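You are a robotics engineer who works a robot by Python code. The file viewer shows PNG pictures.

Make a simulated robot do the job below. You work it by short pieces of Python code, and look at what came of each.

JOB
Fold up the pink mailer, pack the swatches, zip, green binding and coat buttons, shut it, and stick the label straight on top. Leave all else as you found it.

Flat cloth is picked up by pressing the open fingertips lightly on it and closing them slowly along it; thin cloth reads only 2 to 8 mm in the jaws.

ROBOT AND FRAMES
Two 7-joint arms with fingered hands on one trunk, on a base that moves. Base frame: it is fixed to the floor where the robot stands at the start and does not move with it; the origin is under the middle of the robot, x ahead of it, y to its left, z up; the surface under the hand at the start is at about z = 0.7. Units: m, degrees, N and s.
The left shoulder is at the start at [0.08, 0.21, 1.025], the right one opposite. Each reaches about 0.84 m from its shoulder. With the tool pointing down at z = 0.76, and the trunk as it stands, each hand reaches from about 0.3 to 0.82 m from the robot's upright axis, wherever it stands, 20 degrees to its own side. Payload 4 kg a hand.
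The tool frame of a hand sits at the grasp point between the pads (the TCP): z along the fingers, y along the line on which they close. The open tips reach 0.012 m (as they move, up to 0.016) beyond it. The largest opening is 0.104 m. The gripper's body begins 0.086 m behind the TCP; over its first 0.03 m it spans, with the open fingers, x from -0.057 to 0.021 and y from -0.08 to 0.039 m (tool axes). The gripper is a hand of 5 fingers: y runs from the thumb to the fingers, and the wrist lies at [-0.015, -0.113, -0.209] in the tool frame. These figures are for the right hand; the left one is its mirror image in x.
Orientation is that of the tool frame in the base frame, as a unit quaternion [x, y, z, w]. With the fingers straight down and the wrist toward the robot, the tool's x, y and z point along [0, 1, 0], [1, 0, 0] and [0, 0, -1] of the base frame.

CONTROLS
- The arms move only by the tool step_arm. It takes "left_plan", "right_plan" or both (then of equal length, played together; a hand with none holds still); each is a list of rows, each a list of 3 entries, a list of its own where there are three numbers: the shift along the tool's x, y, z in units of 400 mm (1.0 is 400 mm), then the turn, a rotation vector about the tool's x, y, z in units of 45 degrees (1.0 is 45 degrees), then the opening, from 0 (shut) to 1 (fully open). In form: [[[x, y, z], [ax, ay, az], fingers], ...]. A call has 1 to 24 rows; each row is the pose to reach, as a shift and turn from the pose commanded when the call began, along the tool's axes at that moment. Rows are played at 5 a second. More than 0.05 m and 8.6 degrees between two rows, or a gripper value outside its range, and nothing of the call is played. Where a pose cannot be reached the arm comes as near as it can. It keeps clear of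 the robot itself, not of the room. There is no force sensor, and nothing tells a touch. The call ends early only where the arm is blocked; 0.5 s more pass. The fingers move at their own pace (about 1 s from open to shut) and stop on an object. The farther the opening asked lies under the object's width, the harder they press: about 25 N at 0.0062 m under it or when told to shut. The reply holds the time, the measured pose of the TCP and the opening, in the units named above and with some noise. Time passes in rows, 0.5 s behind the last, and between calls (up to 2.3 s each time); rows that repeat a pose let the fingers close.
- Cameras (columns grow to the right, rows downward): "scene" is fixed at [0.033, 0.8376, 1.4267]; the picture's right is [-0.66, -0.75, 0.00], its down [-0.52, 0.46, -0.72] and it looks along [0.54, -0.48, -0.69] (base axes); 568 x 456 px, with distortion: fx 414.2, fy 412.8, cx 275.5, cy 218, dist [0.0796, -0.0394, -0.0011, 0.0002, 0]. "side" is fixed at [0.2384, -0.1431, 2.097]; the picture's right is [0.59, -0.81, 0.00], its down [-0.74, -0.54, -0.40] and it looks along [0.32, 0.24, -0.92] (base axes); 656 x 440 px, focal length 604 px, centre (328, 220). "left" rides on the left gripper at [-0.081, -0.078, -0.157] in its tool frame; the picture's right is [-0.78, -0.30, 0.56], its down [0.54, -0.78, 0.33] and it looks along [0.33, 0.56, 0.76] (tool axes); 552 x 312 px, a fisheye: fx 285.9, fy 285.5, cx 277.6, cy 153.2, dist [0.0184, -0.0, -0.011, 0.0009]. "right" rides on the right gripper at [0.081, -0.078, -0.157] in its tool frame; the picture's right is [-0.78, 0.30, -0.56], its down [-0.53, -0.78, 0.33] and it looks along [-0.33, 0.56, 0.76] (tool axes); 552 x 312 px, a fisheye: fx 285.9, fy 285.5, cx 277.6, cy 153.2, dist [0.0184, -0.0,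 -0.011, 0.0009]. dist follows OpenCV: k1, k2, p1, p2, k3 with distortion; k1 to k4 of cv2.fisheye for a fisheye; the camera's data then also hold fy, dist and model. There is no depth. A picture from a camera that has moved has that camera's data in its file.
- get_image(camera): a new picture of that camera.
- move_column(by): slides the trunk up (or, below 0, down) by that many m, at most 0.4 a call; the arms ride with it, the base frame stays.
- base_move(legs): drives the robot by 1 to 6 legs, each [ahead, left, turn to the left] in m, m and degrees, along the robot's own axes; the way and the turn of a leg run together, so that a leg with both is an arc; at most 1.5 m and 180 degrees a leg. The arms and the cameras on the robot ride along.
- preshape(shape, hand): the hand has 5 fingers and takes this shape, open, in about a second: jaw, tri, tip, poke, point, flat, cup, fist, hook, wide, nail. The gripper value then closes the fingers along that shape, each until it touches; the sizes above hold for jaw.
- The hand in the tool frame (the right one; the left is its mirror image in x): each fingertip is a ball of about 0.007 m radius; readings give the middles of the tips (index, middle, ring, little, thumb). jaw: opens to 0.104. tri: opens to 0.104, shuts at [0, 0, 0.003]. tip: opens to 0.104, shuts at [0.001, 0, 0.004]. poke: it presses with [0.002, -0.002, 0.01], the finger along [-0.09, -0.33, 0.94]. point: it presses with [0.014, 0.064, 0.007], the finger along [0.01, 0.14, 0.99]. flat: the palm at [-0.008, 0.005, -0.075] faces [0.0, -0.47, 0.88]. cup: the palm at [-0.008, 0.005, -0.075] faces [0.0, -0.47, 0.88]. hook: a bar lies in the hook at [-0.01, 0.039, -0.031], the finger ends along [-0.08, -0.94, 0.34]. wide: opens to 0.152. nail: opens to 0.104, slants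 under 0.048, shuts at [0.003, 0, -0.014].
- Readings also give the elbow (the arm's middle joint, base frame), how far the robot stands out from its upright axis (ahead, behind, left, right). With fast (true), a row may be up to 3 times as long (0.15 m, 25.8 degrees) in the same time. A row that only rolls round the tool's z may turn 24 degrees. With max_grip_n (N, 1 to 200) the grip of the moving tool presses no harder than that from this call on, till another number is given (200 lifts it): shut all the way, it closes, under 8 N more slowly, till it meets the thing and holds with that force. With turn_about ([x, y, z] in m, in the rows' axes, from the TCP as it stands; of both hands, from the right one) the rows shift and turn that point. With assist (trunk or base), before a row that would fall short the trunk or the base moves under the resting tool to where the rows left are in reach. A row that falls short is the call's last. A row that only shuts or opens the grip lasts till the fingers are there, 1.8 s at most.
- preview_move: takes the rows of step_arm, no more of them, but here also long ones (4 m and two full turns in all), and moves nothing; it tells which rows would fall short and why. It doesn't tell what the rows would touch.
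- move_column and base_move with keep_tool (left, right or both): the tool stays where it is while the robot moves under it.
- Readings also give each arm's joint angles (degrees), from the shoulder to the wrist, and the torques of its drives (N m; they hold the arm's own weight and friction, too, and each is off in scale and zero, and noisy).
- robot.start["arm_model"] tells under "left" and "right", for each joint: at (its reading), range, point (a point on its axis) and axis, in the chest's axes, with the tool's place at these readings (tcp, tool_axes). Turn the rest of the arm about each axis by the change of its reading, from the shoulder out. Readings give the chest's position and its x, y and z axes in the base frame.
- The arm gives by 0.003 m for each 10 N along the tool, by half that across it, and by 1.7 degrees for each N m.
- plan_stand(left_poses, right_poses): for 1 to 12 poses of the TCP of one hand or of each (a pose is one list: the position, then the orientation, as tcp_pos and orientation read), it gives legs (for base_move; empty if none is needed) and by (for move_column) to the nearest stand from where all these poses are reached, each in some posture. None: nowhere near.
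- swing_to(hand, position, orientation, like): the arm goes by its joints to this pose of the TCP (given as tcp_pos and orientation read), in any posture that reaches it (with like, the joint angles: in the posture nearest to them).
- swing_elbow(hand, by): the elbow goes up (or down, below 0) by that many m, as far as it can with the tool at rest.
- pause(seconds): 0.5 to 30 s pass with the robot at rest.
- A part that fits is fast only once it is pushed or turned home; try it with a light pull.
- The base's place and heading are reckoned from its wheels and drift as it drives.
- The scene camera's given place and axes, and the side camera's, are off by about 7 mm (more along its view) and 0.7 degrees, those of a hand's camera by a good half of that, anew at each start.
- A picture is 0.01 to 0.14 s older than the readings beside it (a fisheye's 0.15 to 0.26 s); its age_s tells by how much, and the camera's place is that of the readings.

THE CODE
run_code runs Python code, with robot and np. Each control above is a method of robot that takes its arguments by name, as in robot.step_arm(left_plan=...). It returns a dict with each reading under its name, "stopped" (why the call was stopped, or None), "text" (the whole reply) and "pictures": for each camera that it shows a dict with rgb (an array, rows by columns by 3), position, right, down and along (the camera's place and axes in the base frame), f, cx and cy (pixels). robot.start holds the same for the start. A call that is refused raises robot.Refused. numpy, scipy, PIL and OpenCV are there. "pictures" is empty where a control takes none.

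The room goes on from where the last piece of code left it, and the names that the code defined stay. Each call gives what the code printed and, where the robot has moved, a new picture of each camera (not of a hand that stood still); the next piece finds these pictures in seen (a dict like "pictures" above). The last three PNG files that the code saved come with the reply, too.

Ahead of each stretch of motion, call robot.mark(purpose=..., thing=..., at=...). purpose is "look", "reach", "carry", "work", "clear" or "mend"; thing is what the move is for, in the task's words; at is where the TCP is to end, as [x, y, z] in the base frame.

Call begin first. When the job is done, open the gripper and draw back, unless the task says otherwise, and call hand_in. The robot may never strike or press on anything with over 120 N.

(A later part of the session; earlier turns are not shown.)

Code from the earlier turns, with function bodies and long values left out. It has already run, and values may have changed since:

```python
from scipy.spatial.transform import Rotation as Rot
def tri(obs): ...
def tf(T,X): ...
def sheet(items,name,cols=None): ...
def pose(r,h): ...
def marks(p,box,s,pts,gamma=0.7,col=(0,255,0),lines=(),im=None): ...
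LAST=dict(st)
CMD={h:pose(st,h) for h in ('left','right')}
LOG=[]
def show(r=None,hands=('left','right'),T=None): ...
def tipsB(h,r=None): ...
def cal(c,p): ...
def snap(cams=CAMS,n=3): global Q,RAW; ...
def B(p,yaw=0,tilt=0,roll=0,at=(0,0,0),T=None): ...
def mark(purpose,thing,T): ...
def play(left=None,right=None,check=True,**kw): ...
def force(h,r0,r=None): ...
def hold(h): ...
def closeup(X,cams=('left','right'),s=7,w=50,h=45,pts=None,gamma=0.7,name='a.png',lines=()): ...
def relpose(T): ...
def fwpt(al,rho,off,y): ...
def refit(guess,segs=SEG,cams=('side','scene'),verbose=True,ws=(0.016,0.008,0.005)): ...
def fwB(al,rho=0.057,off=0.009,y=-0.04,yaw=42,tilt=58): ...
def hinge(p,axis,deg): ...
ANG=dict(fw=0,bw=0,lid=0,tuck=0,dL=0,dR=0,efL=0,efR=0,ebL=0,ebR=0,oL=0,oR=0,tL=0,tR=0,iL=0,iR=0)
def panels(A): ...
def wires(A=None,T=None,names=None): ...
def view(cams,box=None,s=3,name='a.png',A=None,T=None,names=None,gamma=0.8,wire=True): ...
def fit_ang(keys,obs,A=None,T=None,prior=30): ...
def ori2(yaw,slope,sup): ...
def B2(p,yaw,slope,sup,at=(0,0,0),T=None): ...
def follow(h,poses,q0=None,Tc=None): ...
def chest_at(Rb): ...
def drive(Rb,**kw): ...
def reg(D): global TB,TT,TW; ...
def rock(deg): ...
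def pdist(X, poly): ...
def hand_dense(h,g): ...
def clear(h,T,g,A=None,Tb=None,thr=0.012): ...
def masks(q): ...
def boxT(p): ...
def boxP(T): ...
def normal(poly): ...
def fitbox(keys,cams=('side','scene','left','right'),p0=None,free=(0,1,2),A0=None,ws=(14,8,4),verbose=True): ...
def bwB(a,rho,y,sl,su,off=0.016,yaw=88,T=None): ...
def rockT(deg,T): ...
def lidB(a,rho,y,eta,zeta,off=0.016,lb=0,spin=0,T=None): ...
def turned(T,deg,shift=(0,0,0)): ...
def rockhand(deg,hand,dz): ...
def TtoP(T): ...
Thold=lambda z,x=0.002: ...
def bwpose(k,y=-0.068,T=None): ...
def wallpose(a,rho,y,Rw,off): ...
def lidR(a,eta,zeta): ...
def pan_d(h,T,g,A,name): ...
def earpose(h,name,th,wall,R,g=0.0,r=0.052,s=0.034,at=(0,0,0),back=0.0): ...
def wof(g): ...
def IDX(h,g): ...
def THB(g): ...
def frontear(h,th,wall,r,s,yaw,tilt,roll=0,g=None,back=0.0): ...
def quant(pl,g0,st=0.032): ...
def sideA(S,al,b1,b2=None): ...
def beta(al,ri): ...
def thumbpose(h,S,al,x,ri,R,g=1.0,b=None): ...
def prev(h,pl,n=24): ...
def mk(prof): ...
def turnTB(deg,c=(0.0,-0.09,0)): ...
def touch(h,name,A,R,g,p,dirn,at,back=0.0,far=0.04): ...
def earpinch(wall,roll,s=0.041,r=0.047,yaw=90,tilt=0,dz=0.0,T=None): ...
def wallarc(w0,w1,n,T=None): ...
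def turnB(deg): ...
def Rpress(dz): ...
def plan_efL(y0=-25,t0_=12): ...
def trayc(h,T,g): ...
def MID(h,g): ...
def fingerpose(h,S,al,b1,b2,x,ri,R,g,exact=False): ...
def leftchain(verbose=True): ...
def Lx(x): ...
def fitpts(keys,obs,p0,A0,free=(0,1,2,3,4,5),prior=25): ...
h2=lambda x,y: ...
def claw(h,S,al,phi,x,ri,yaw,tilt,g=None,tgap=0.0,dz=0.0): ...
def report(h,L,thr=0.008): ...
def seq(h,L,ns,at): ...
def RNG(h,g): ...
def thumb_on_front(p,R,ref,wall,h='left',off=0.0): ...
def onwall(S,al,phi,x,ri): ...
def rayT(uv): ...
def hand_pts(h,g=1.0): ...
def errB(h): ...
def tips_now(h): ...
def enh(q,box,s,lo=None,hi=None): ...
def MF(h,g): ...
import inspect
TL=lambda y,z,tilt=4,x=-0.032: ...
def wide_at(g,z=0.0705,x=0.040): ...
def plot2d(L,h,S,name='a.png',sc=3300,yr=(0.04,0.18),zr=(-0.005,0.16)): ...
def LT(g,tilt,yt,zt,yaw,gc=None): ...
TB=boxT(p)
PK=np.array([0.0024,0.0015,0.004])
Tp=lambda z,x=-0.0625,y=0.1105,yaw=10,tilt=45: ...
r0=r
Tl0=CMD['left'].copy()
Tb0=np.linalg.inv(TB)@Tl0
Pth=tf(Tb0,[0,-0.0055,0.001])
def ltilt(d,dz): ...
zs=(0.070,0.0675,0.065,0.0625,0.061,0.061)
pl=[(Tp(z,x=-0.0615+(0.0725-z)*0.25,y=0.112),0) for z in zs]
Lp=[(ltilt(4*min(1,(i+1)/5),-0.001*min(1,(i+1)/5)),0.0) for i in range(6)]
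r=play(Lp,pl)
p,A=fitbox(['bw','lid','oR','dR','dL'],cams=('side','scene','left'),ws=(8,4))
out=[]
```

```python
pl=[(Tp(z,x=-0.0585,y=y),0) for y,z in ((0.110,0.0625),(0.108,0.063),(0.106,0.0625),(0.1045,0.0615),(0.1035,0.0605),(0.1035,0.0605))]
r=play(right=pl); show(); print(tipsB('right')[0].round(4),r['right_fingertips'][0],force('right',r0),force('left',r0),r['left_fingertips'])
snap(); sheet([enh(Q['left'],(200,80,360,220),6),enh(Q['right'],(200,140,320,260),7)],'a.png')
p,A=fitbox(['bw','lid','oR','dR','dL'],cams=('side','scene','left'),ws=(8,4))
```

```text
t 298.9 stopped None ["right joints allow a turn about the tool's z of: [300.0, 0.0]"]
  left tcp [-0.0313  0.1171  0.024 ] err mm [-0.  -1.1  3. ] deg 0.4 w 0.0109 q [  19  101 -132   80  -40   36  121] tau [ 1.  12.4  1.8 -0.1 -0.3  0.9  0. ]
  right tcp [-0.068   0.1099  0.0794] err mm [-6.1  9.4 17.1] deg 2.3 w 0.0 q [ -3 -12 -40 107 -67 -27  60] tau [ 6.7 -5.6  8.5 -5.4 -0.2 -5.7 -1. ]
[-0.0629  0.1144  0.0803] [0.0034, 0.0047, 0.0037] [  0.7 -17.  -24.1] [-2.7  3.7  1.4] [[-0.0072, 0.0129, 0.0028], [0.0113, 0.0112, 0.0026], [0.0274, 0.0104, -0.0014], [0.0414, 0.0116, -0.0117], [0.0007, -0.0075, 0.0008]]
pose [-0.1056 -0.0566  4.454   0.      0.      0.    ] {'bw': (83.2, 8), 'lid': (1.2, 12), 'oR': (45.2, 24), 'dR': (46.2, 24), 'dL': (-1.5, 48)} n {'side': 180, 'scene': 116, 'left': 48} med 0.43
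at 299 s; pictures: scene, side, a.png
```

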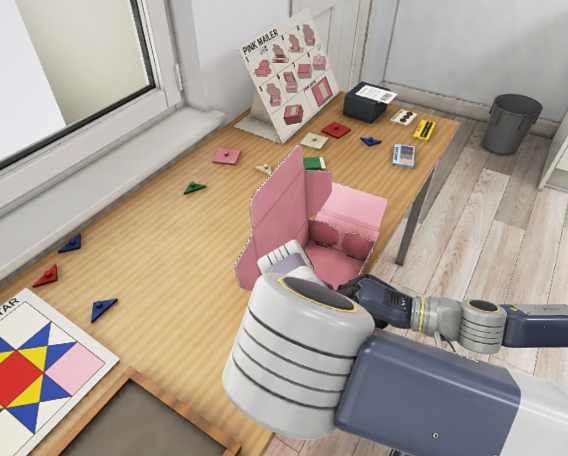

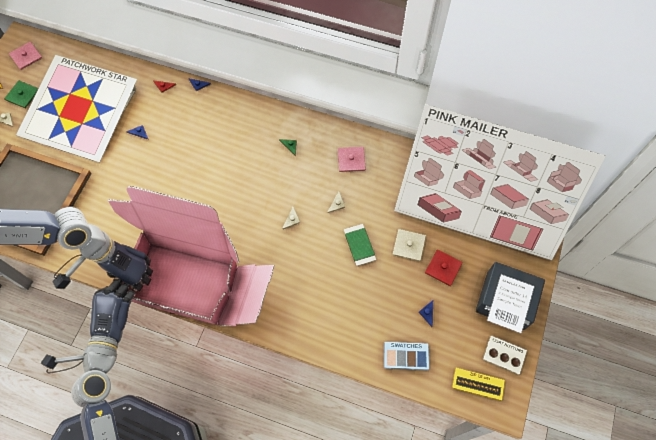

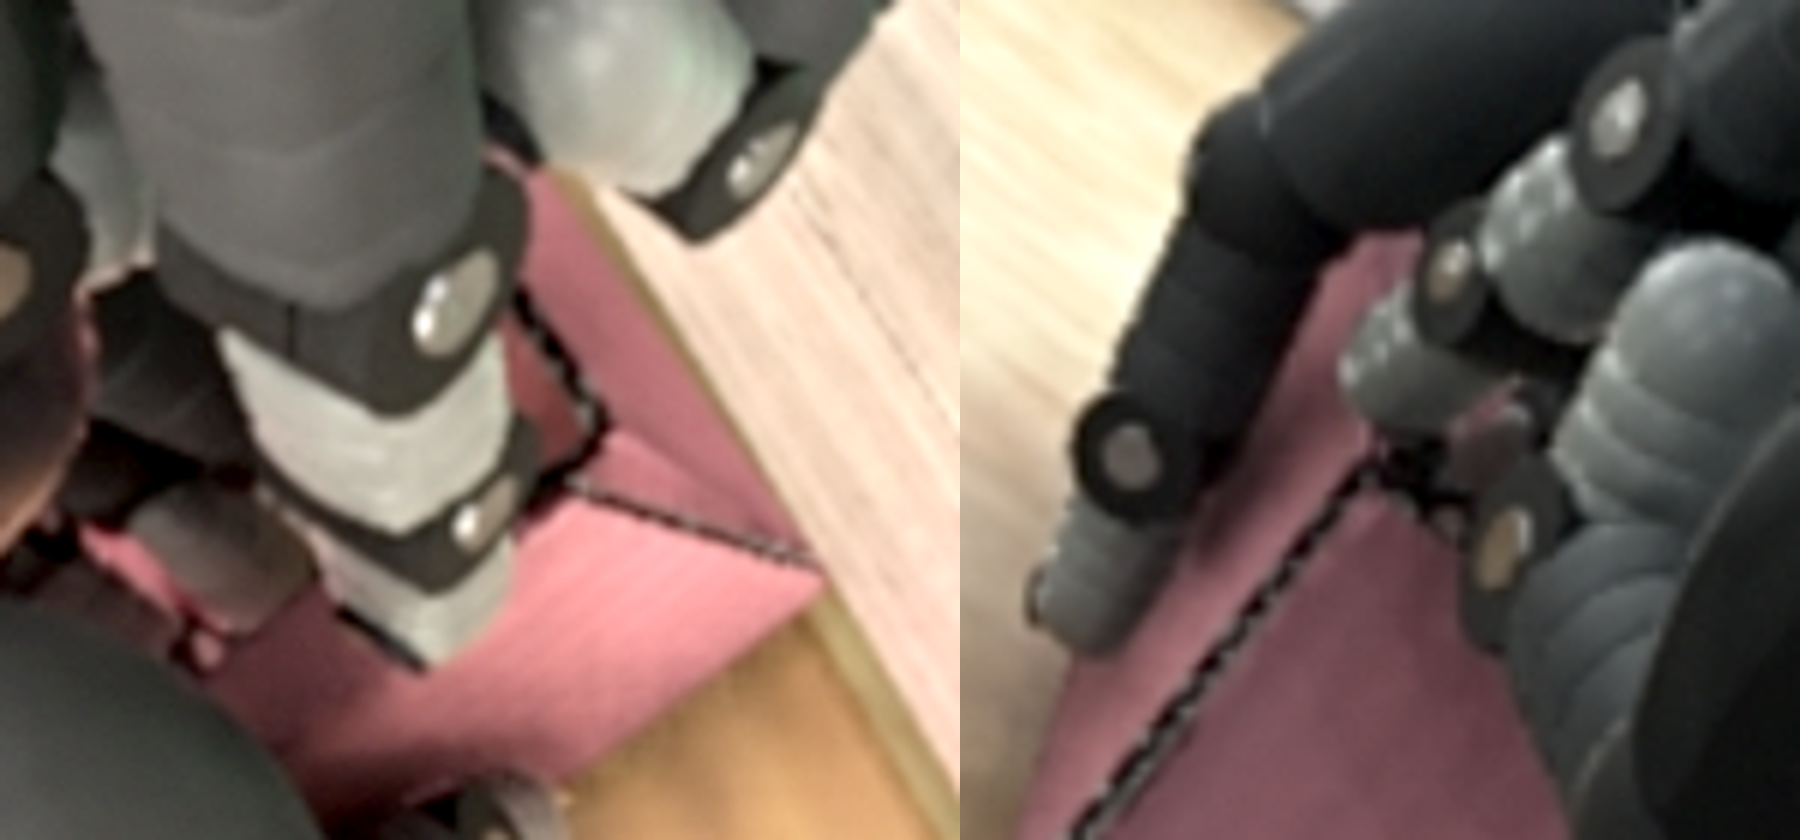

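```python
TBold=TB.copy(); TB=boxT(p); print(tf(np.linalg.inv(TB)@TBold,[-0.062,0.110,0]).round(4))
Tp=lambda z,x=-0.0625,y=0.1105,yaw=9,tilt=45: B((x,y,z),yaw,tilt,0,at=PK)
pl=[(Tp(z,x=x,y=y),0) for x,y,z in ((-0.060,0.109,0.068),(-0.0615,0.112,0.078),(-0.0625,0.111,0.087),(-0.0625,0.108,0.089))]
mark('mend','pink mailer',pl[-1][0])
r=play(right=pl); r0=r; show(); print(tipsB('right')[0].round(4),r['left_fingertips'])
snap(n=8); p,A=fitbox(['bw','lid','oR','dR','dL'],ws=(8,4))
out=[enh(Q['right'],(230,185,295,250),10)]
for t_ in (58,88):
    A3=dict(A); A3.update(oL=90.5,tL=t_,iL=179.5-t_)
    out.append(marks(Q['right'],(230,185,295,250),10,[],0.55,lines=wires(A3,boxT(p),['oL','tL','fw'])))
sheet(out,'a.png'); sheet([enh(Q['left'],(240,120,345,200),10)],'b.png')
```

```text
[-0.0624  0.1109  0.    ]
t 300.2 stopped None ["right joints allow a turn about the tool's z of: [230.0, -10.0]"]
  left tcp [-0.032   0.117   0.0251] err mm [-0.5 -1.5  4.1] deg 0.3 w 0.011 q [  19  102 -132   81  -40   36  121] tau [ 0.5 12.1  2.3 -0.9 -0.3  0.  -0. ]
  right tcp [-0.0665  0.1052  0.0916] err mm [-0.5  0.2  0.8] deg 0.2 w 0.0 q [ -4 -11 -40 110 -60 -32  52] tau [ 0.   2.2 -0.1  6.1 -0.6  0.8  0.1]
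[-0.0677  0.108   0.0884] [[-0.0051, 0.0133, 0.0028], [0.0119, 0.011, 0.0018], [0.0282, 0.0087, -0.0024], [0.0414, 0.0116, -0.0117], [-0.0001, -0.007, 0.0021]]
pose [-0.1053 -0.0558  4.3817  0.      0.      0.    ] {'bw': (83.0, 9), 'lid': (1.4, 11), 'oR': (45.1, 24), 'dR': (45.5, 24), 'dL': (-1.1, 51)} n {'side': 177, 'scene': 111, 'left': 49, 'right': 49} med 0.46
at 300 s; pictures: scene, right, side, a.png, b.png
```

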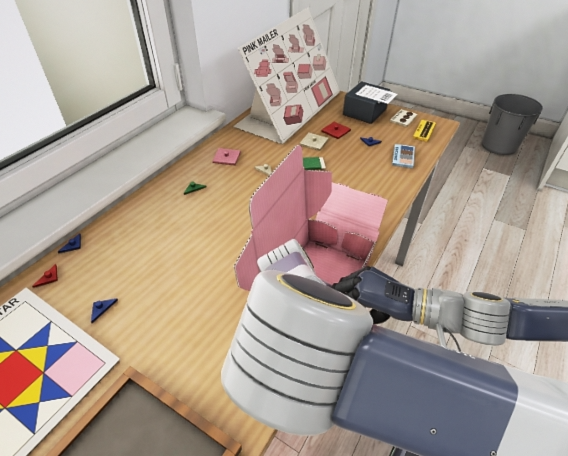

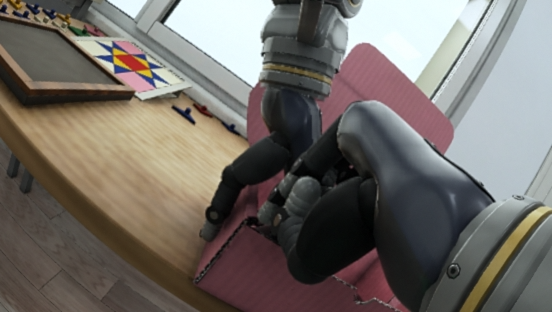

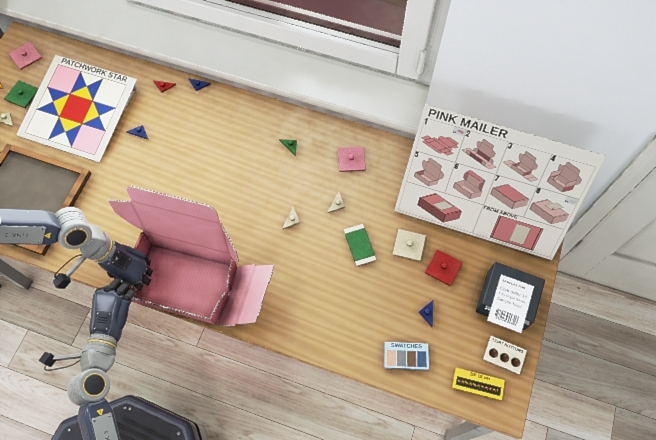

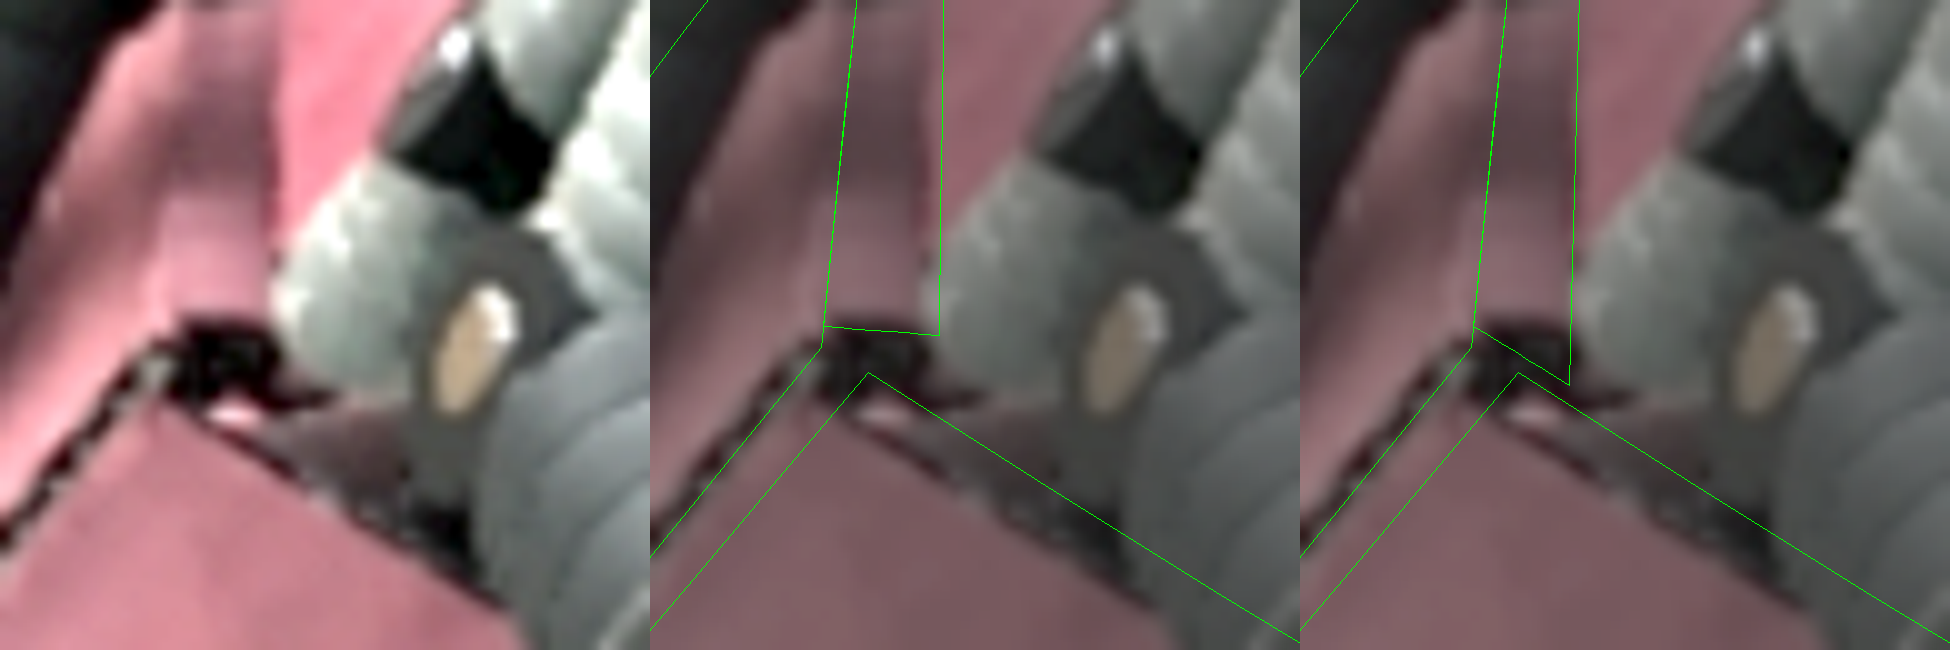

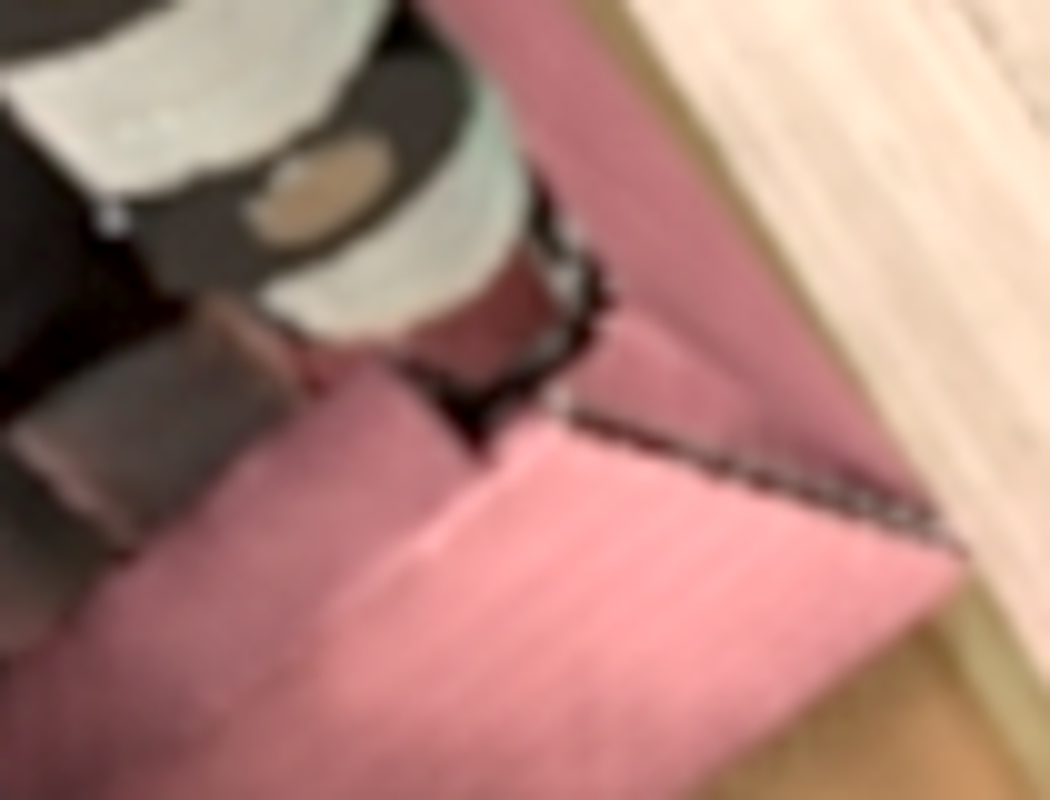

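```python
pl=[(Tp(z,x=x,y=y),0) for x,y,z in ((-0.058,0.1085,0.087),(-0.057,0.1085,0.082),(-0.0565,0.108,0.077),(-0.0555,0.1075,0.072),(-0.0545,0.107,0.067),(-0.0535,0.1065,0.063),(-0.053,0.1065,0.061))]
mark('work','pink mailer',pl[-1][0])
r=play(right=pl); show(); print(tipsB('right')[0].round(4),r['right_fingertips'][0],force('right',r0),force('left',r0),r['left_fingertips'])
snap(n=6); sheet([enh(Q['left'],(200,80,360,220),6),enh(Q['right'],(220,160,310,250),9)],'a.png')
p,A=fitbox(['bw','lid','oR','dR','dL'],cams=('side','scene','left'),ws=(8,4))
```

```text
t 302.1 stopped None ["right joints allow a turn about the tool's z of: [300.0, 0.0]"]
  left tcp [-0.0299  0.1172  0.0231] err mm [ 1.6 -1.3  2.1] deg 0.7 w 0.0107 q [  18  101 -132   79  -40   37  121] tau [-1.2 11.3  3.1  1.9  0.3  1.  -0.2]
  right tcp [-0.0576  0.1034  0.0707] err mm [-1.1 -0.1  7.9] deg 1.2 w 0.0 q [ -3 -11 -39 105 -68 -27  61] tau [ 0.8  0.8  0.9  1.4  0.2 -0.3  0.1]
[-0.0556  0.1056  0.0686] [0.0019, 0.0001, 0.0031] [  7.6   1.8 -10.2] [-5.4 -0.1  2.7] [[-0.0086, 0.0124, 0.0031], [0.0093, 0.0109, 0.0021], [0.0282, 0.0087, -0.0024], [0.0414, 0.0116, -0.0117], [-0.0008, -0.0077, 0.0019]]
pose [-0.1056 -0.0544  3.8223  0.      0.      0.    ] {'bw': (83.0, 8), 'lid': (1.2, 12), 'oR': (45.2, 24), 'dR': (46.2, 24), 'dL': (-1.6, 47)} n {'side': 176, 'scene': 115, 'left': 35} med 0.39
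at 302 s; pictures: scene, right, side, a.png
```

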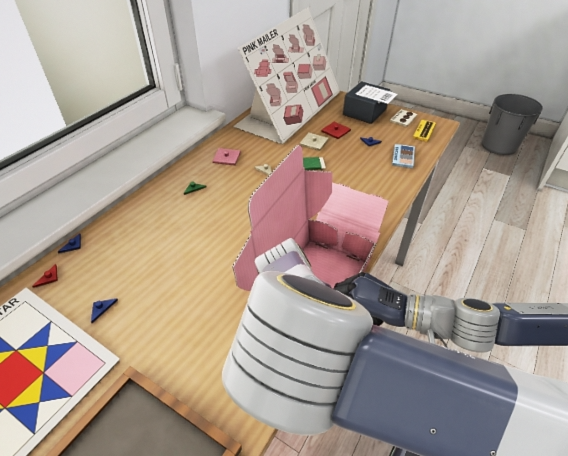

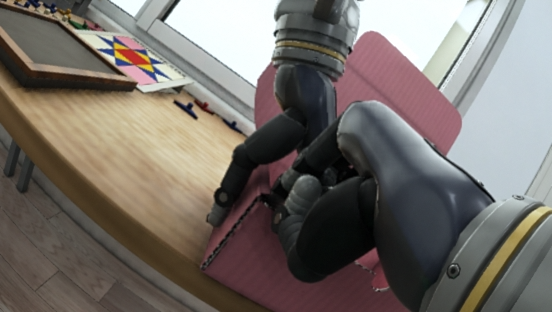

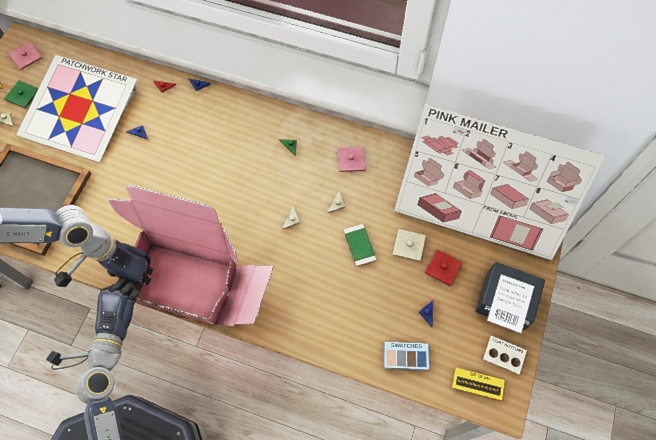

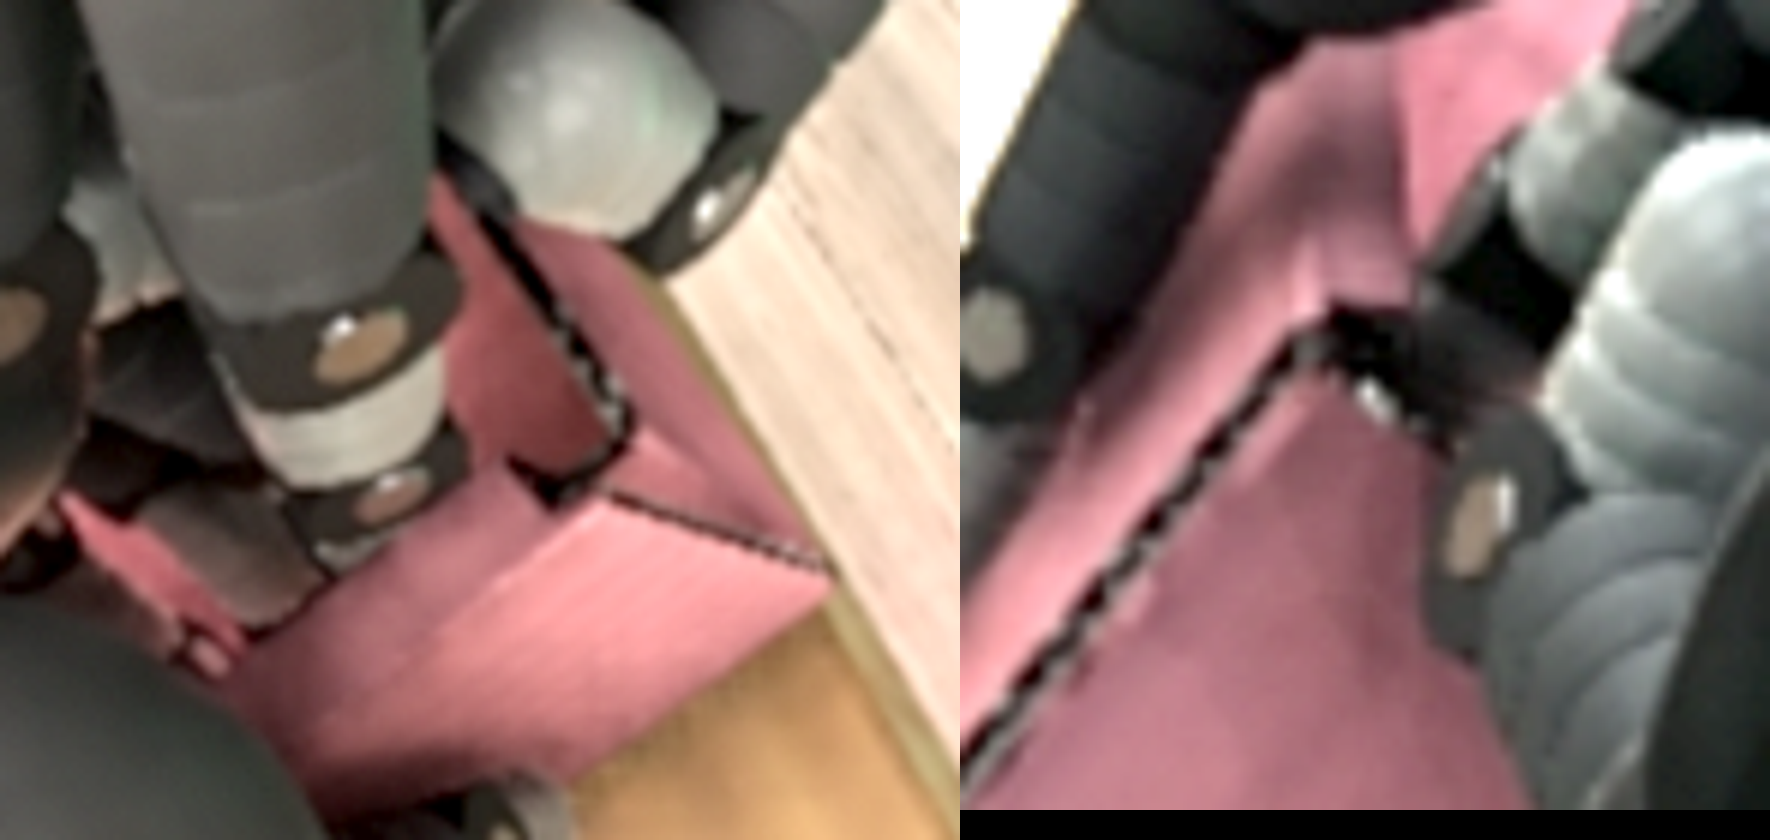

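```python
pl=[(Tp(z,x=x,y=y),0) for x,y,z in ((-0.058,0.1045,0.072),(-0.061,0.1045,0.082),(-0.062,0.108,0.090),(-0.062,0.1125,0.089),(-0.0615,0.1128,0.084),(-0.061,0.1125,0.079),(-0.0605,0.112,0.075))]
mark('mend','pink mailer',pl[-1][0])
r=play(right=pl); show(); print(tipsB('right')[0].round(4),r['right_fingertips'][0],force('right',r0),force('left',r0),r['left_fingertips'])
snap(n=6); sheet([enh(Q['left'],(200,80,360,220),6),enh(Q['right'],(220,160,310,250),9)],'a.png')
```

```text
t 304.0 stopped None ["right joints allow a turn about the tool's z of: [230.0, -10.0]"]
  left tcp [-0.0302  0.1178  0.0247] err mm [ 1.3 -0.7  3.7] deg 0.3 w 0.0103 q [  19  102 -132   80  -40   36  121] tau [-0.7 10.9  3.4  0.1  0.2  0.2  0. ]
  right tcp [-0.0663  0.1078  0.0808] err mm [-2.3 -1.2  4. ] deg 0.3 w 0.0 q [ -4 -11 -40 107 -64 -30  57] tau [-0.3  1.3 -0.   3.1  0.   0.3 -0.1]
[-0.0625  0.1106  0.0792] [0.0021, 0.0018, 0.004] [ 4.2  2.4 -6.2] [-2.4 -2.2  0.2] [[-0.0053, 0.0119, 0.0026], [0.0105, 0.0112, 0.002], [0.0272, 0.0081, -0.0022], [0.0414, 0.0116, -0.0117], [0.0011, -0.008, 0.0016]]
at 304 s; pictures: scene, right, side, a.png
```

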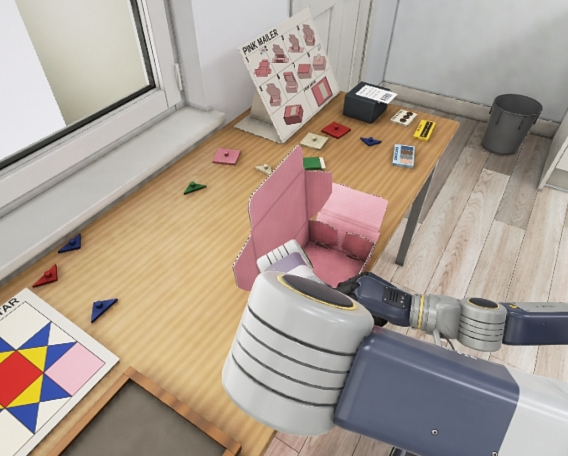

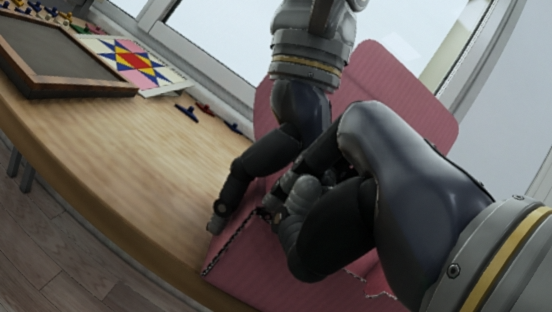

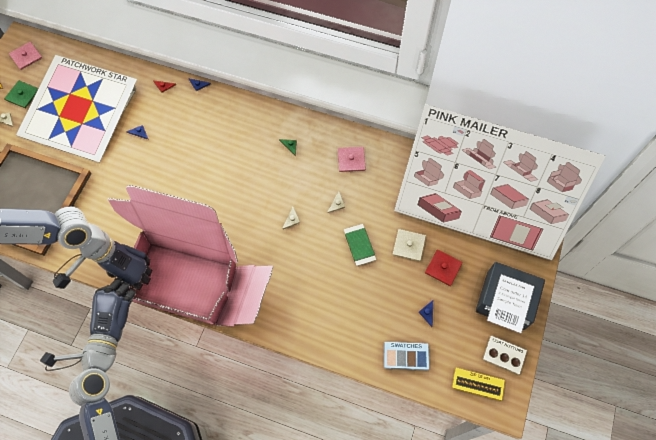

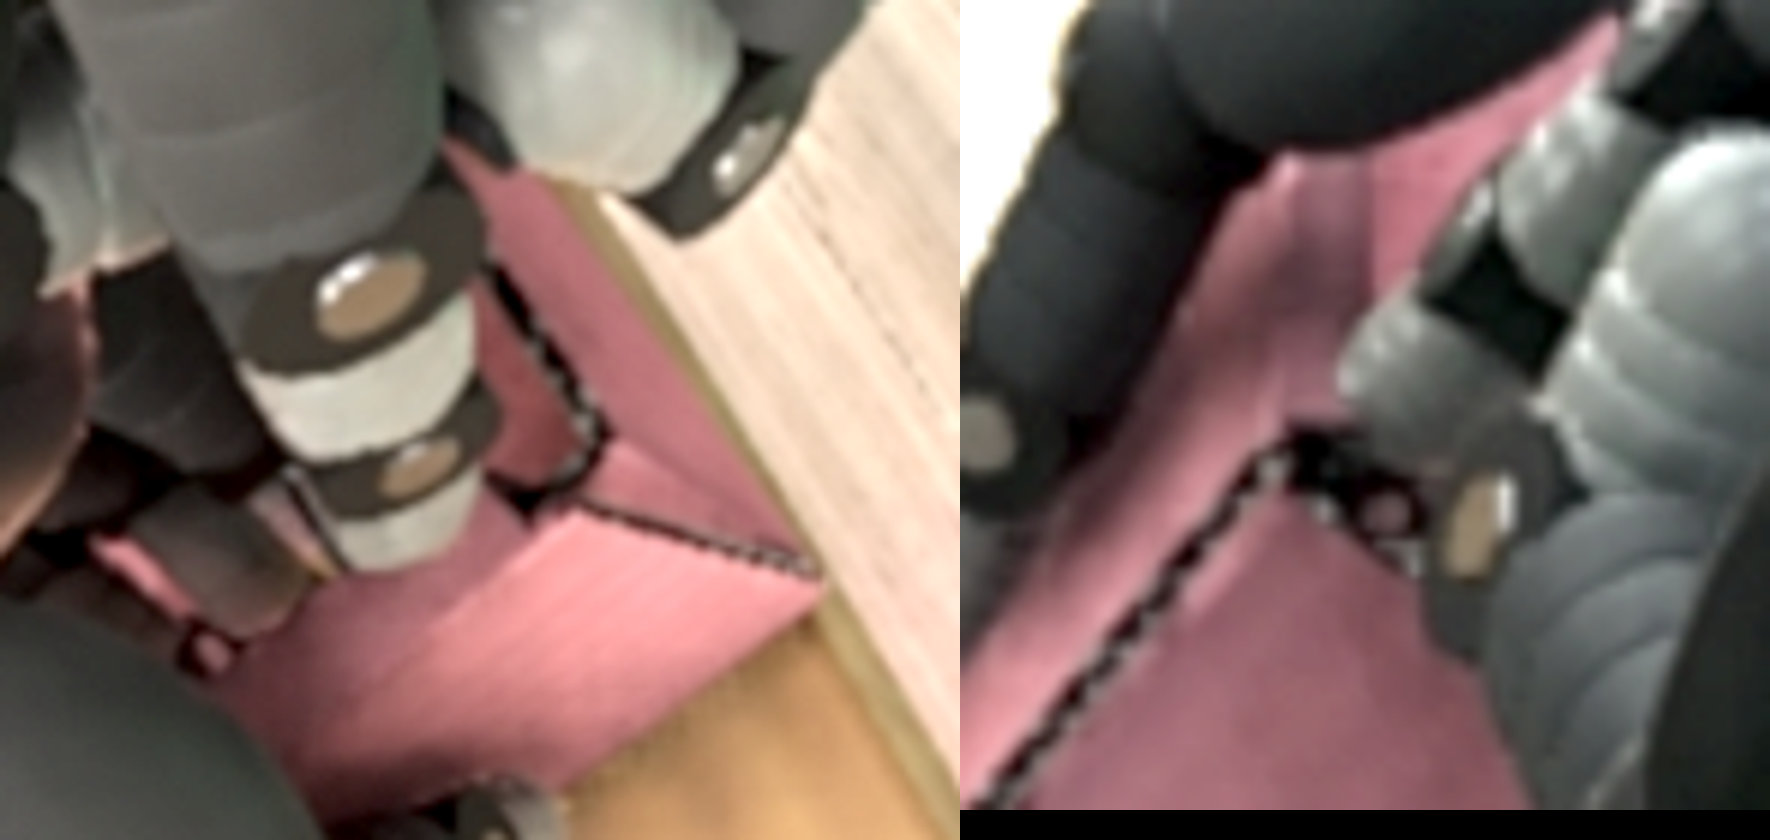

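```python
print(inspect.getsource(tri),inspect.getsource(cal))
def oldq(c,t):
    r=[x for x in LOG if abs(x['t']-t)<0.06][-1]; D=pose(r,c)@np.linalg.inv(pose(LAST,c)); q=dict(Q[c]); q['position']=tf(D,np.array(q['position']))
    for k in ('right','down','along'): q[k]=D[:3,:3]@np.array(q[k])
    return q
ql,qr=oldq('left',302.1),oldq('right',302.1)
Ti=np.linalg.inv(TB)
for nm,ul,ur in (('outer',(292.2,164.5),(260.4,192.6)),('apex',(283.7,156.2),(269.7,193.5)),('wall corner',(299.5,162.3),(257.5,195.5)),('wall foot',(338.5,176.3),(202,267))):
    x=tri([(ql,ul),(qr,ur)]); print(nm,x if not isinstance(x,np.ndarray) else tf(Ti,x).round(4))
```

```text
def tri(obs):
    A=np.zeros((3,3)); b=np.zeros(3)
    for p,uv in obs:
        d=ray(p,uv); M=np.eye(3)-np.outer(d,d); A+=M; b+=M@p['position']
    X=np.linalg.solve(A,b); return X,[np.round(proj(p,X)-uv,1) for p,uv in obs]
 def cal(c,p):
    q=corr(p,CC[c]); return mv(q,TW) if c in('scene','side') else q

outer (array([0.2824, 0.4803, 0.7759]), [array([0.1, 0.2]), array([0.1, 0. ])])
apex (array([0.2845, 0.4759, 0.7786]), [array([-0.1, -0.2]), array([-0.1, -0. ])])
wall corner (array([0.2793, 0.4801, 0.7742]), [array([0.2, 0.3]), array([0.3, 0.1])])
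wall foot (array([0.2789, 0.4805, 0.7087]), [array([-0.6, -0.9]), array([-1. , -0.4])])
at 304 s; pictures: none, as the robot has not moved
```

```python
for nm,ul,ur in (('outer',(292.2,164.5),(260.4,192.6)),('apex',(283.7,156.2),(269.7,193.5)),('wall corner',(299.5,162.3),(257.5,195.5)),('wall foot',(338.5,176.3),(202,267))):
    x=tri([(ql,ul),(qr,ur)])[0]; print(nm,tf(Ti,x).round(4))
# the visible fingertip, present pictures
x=tri([(Q['left'],(200+392/6,80+520/6)),(Q['right'],(220+(1410-960)/9,160+385/9))]); print(tf(Ti,x[0]).round(4),x[1])
x=tri([(Q['left'],(200+530/6-.5,80+520/6-.5)),(Q['right'],(220+(1285-960)/9-.5,160+428/9-.5))]); print('outer',tf(Ti,x[0]).round(4),x[1])
```

```text
outer [-0.0717  0.1193  0.0751]
apex [-0.0713  0.1144  0.0779]
wall corner [-0.0748  0.1202  0.0735]
wall foot [-0.075   0.1208  0.008 ]
[-0.0614  0.1111  0.0771] [array([-1.6, -2.7]), array([-2.1, -0.6])]
outer [-0.0692  0.1179  0.0718] [array([-0.1, -0.1]), array([-0.1, -0. ])]
at 304 s; pictures: none, as the robot has not moved
```

```python
mark('work','pink mailer',Tp(0.072))
r=play([(CMD['left'],0.0)],max_grip_n=12); print(r['left_grip_width'],r['left_fingertips'])
pl=[(Tp(z,x=x,y=y),0) for x,y,z in ((-0.061,0.1135,0.073),(-0.0605,0.114,0.070),(-0.060,0.1135,0.067),(-0.0595,0.113,0.064),(-0.059,0.1125,0.061),(-0.0585,0.112,0.0585))]
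r=play(right=pl); show(); print(tipsB('right')[0].round(4),r['right_fingertips'][0],force('right',r0),force('left',r0),r['left_fingertips'])
snap(n=6); sheet([enh(Q['left'],(200,80,360,220),6),enh(Q['right'],(220,160,310,250),9)],'a.png')
p,A=fitbox(['bw','lid','oR','dR','dL'],cams=('side','scene','left'),ws=(8,4))
```

```text
0.0104 [[-0.0062, 0.0112, 0.0022], [0.0109, 0.0106, 0.0016], [0.0271, 0.0085, -0.0004], [0.0414, 0.0116, -0.0117], [-0.0004, -0.0085, 0.0015]]
t 306.3 stopped None ["right joints allow a turn about the tool's z of: [300.0, -10.0]"]
  left tcp [-0.0309  0.1181  0.0233] err mm [ 0.6 -0.4  2.3] deg 0.5 w 0.0102 q [  19  101 -132   80  -40   36  121] tau [-0.9 12.3  4.1  0.8  0.5  0.4  0.1]
  right tcp [-0.0658  0.1084  0.0743] err mm [-3.9 -0.6 14. ] deg 1.7 w 0.0 q [ -4 -12 -40 106 -69 -28  62] tau [ 1.1 -3.5  1.8 -6.3  1.1 -1.8 -0.4]
[-0.0614  0.1109  0.074 ] [0.0017, 0.0031, 0.0037] [ 11.6   2.7 -24.9] [-3.9 -1.7  4.9] [[-0.0065, 0.0126, 0.0031], [0.0106, 0.0115, 0.0035], [0.0269, 0.0111, -0.0003], [0.0414, 0.0116, -0.0117], [0.0011, -0.0091, 0.0022]]
pose [-0.1057 -0.0518  3.9506  0.      0.      0.    ] {'bw': (81.6, 9), 'lid': (2.7, 17), 'oR': (46.0, 24), 'dR': (37.9, 23), 'dL': (-0.6, 48)} n {'side': 184, 'scene': 116, 'left': 34} med 0.53
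at 306 s; pictures: scene, right, side, a.png
```

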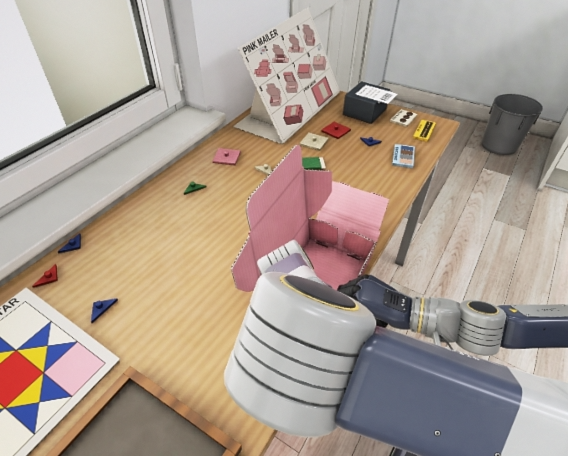

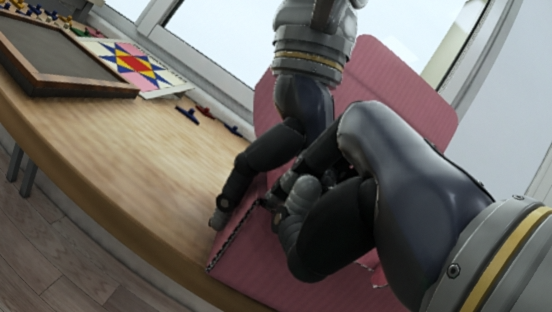

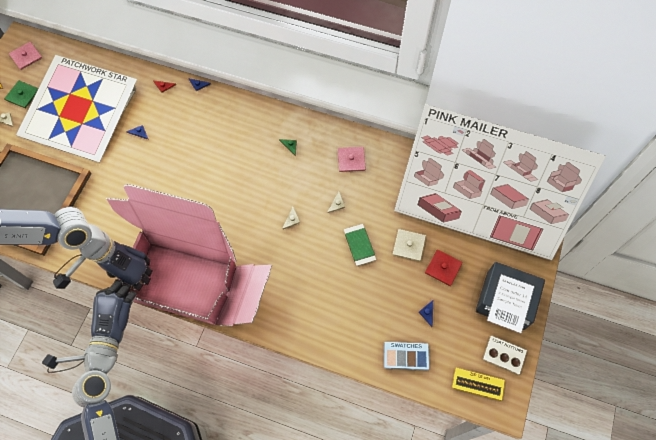

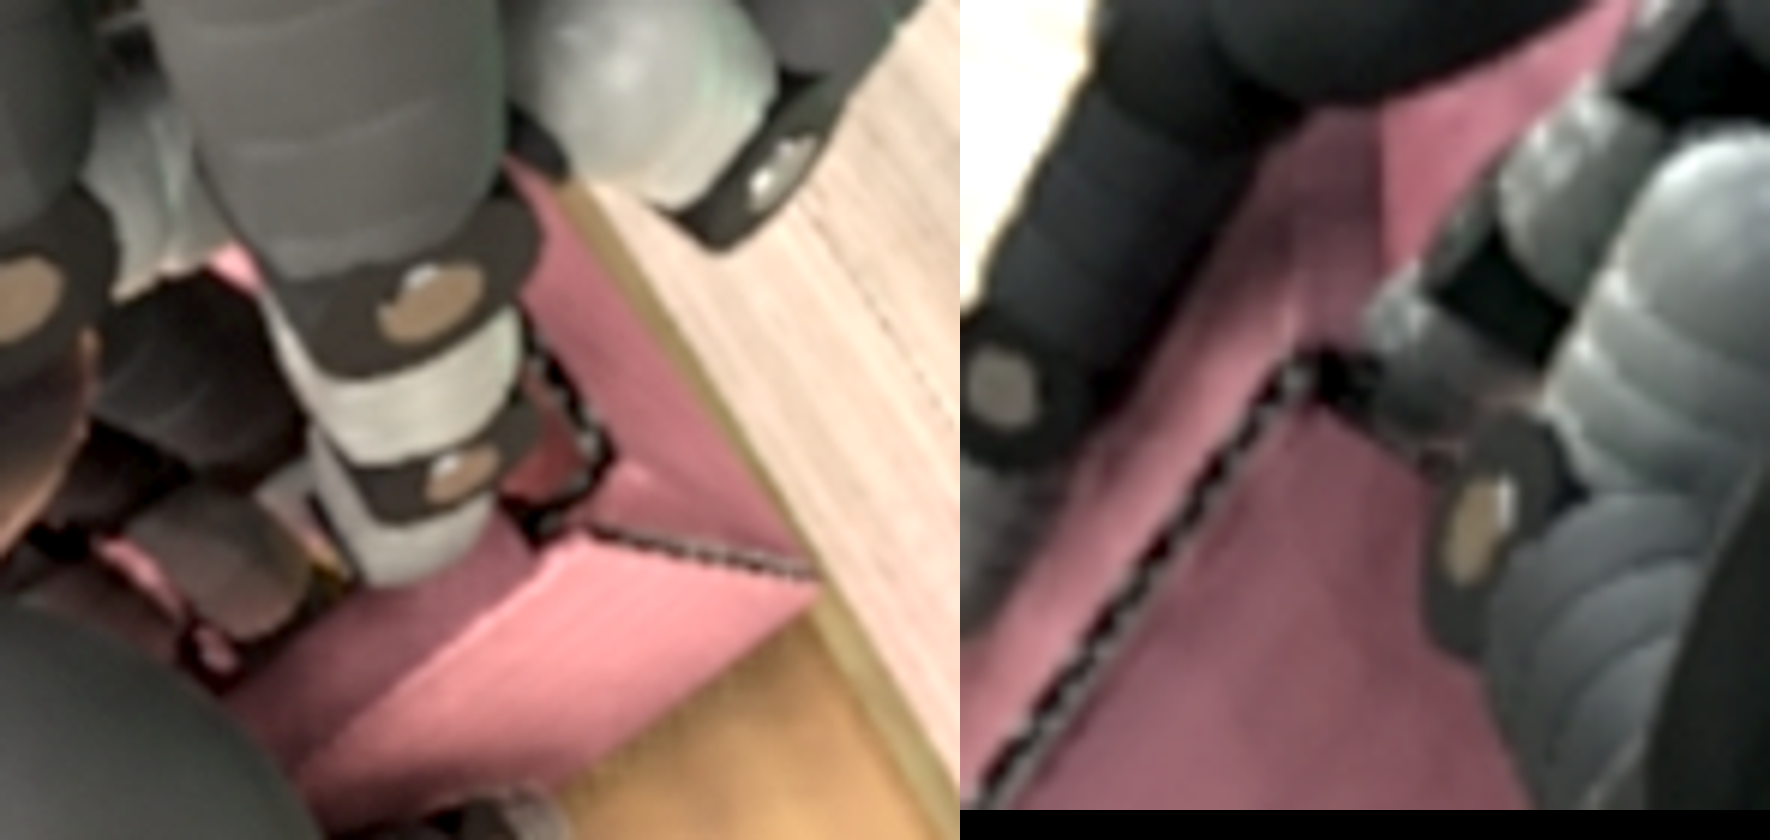

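```python
p6,A6=fitbox(['bw','lid','oR','dR','dL','oL'],p0=p,A0=dict(ANG,bw=83,dR=46),free=(0,1,2,3,4,5),ws=(8,5,4))
sheet([enh(Q['left'],(255,140,345,200),11),enh(Q['right'],(240,180,290,230),15,lo=5,hi=130)],'a.png')
view(['side','scene'],box=[(90,170,290,350),(220,130,420,350)],s=4,A=A6,T=boxT(p6),name='b.png')
print(LAST['text'][-400:])
```

```text
pose [-0.1057 -0.0541  3.6765  0.0321 -1.2064  0.003 ] {'bw': (82.7, 9), 'lid': (1.5, 14), 'oR': (45.2, 24), 'dR': (46.1, 24), 'dL': (-1.3, 51), 'oL': (85.7, 5)} n {'side': 176, 'scene': 117, 'left': 33, 'right': 44} med 0.41
5, 1.85, -6.28, 1.12, -1.8, -0.38]
right_elbow: [-0.0731, 0.1028, 0.7842]
right joints allow a turn about the tool's z of: [300.0, -10.0]
trunk travel left (down, up): [-0.448, 0.392]
robot x, y, heading: [-0.1302, 0.3247, 12.5]
stands out: [0.542, 0.27, 0.392, 0.297]
chest position: [-0.1287, 0.3254, 1.073]
chest axes: [[0.9762, 0.2169, 0.0009], [-0.2169, 0.9762, 0.0004], [-0.0008, -0.0006, 1.0]]
at 306 s; pictures: a.png, b.png
```

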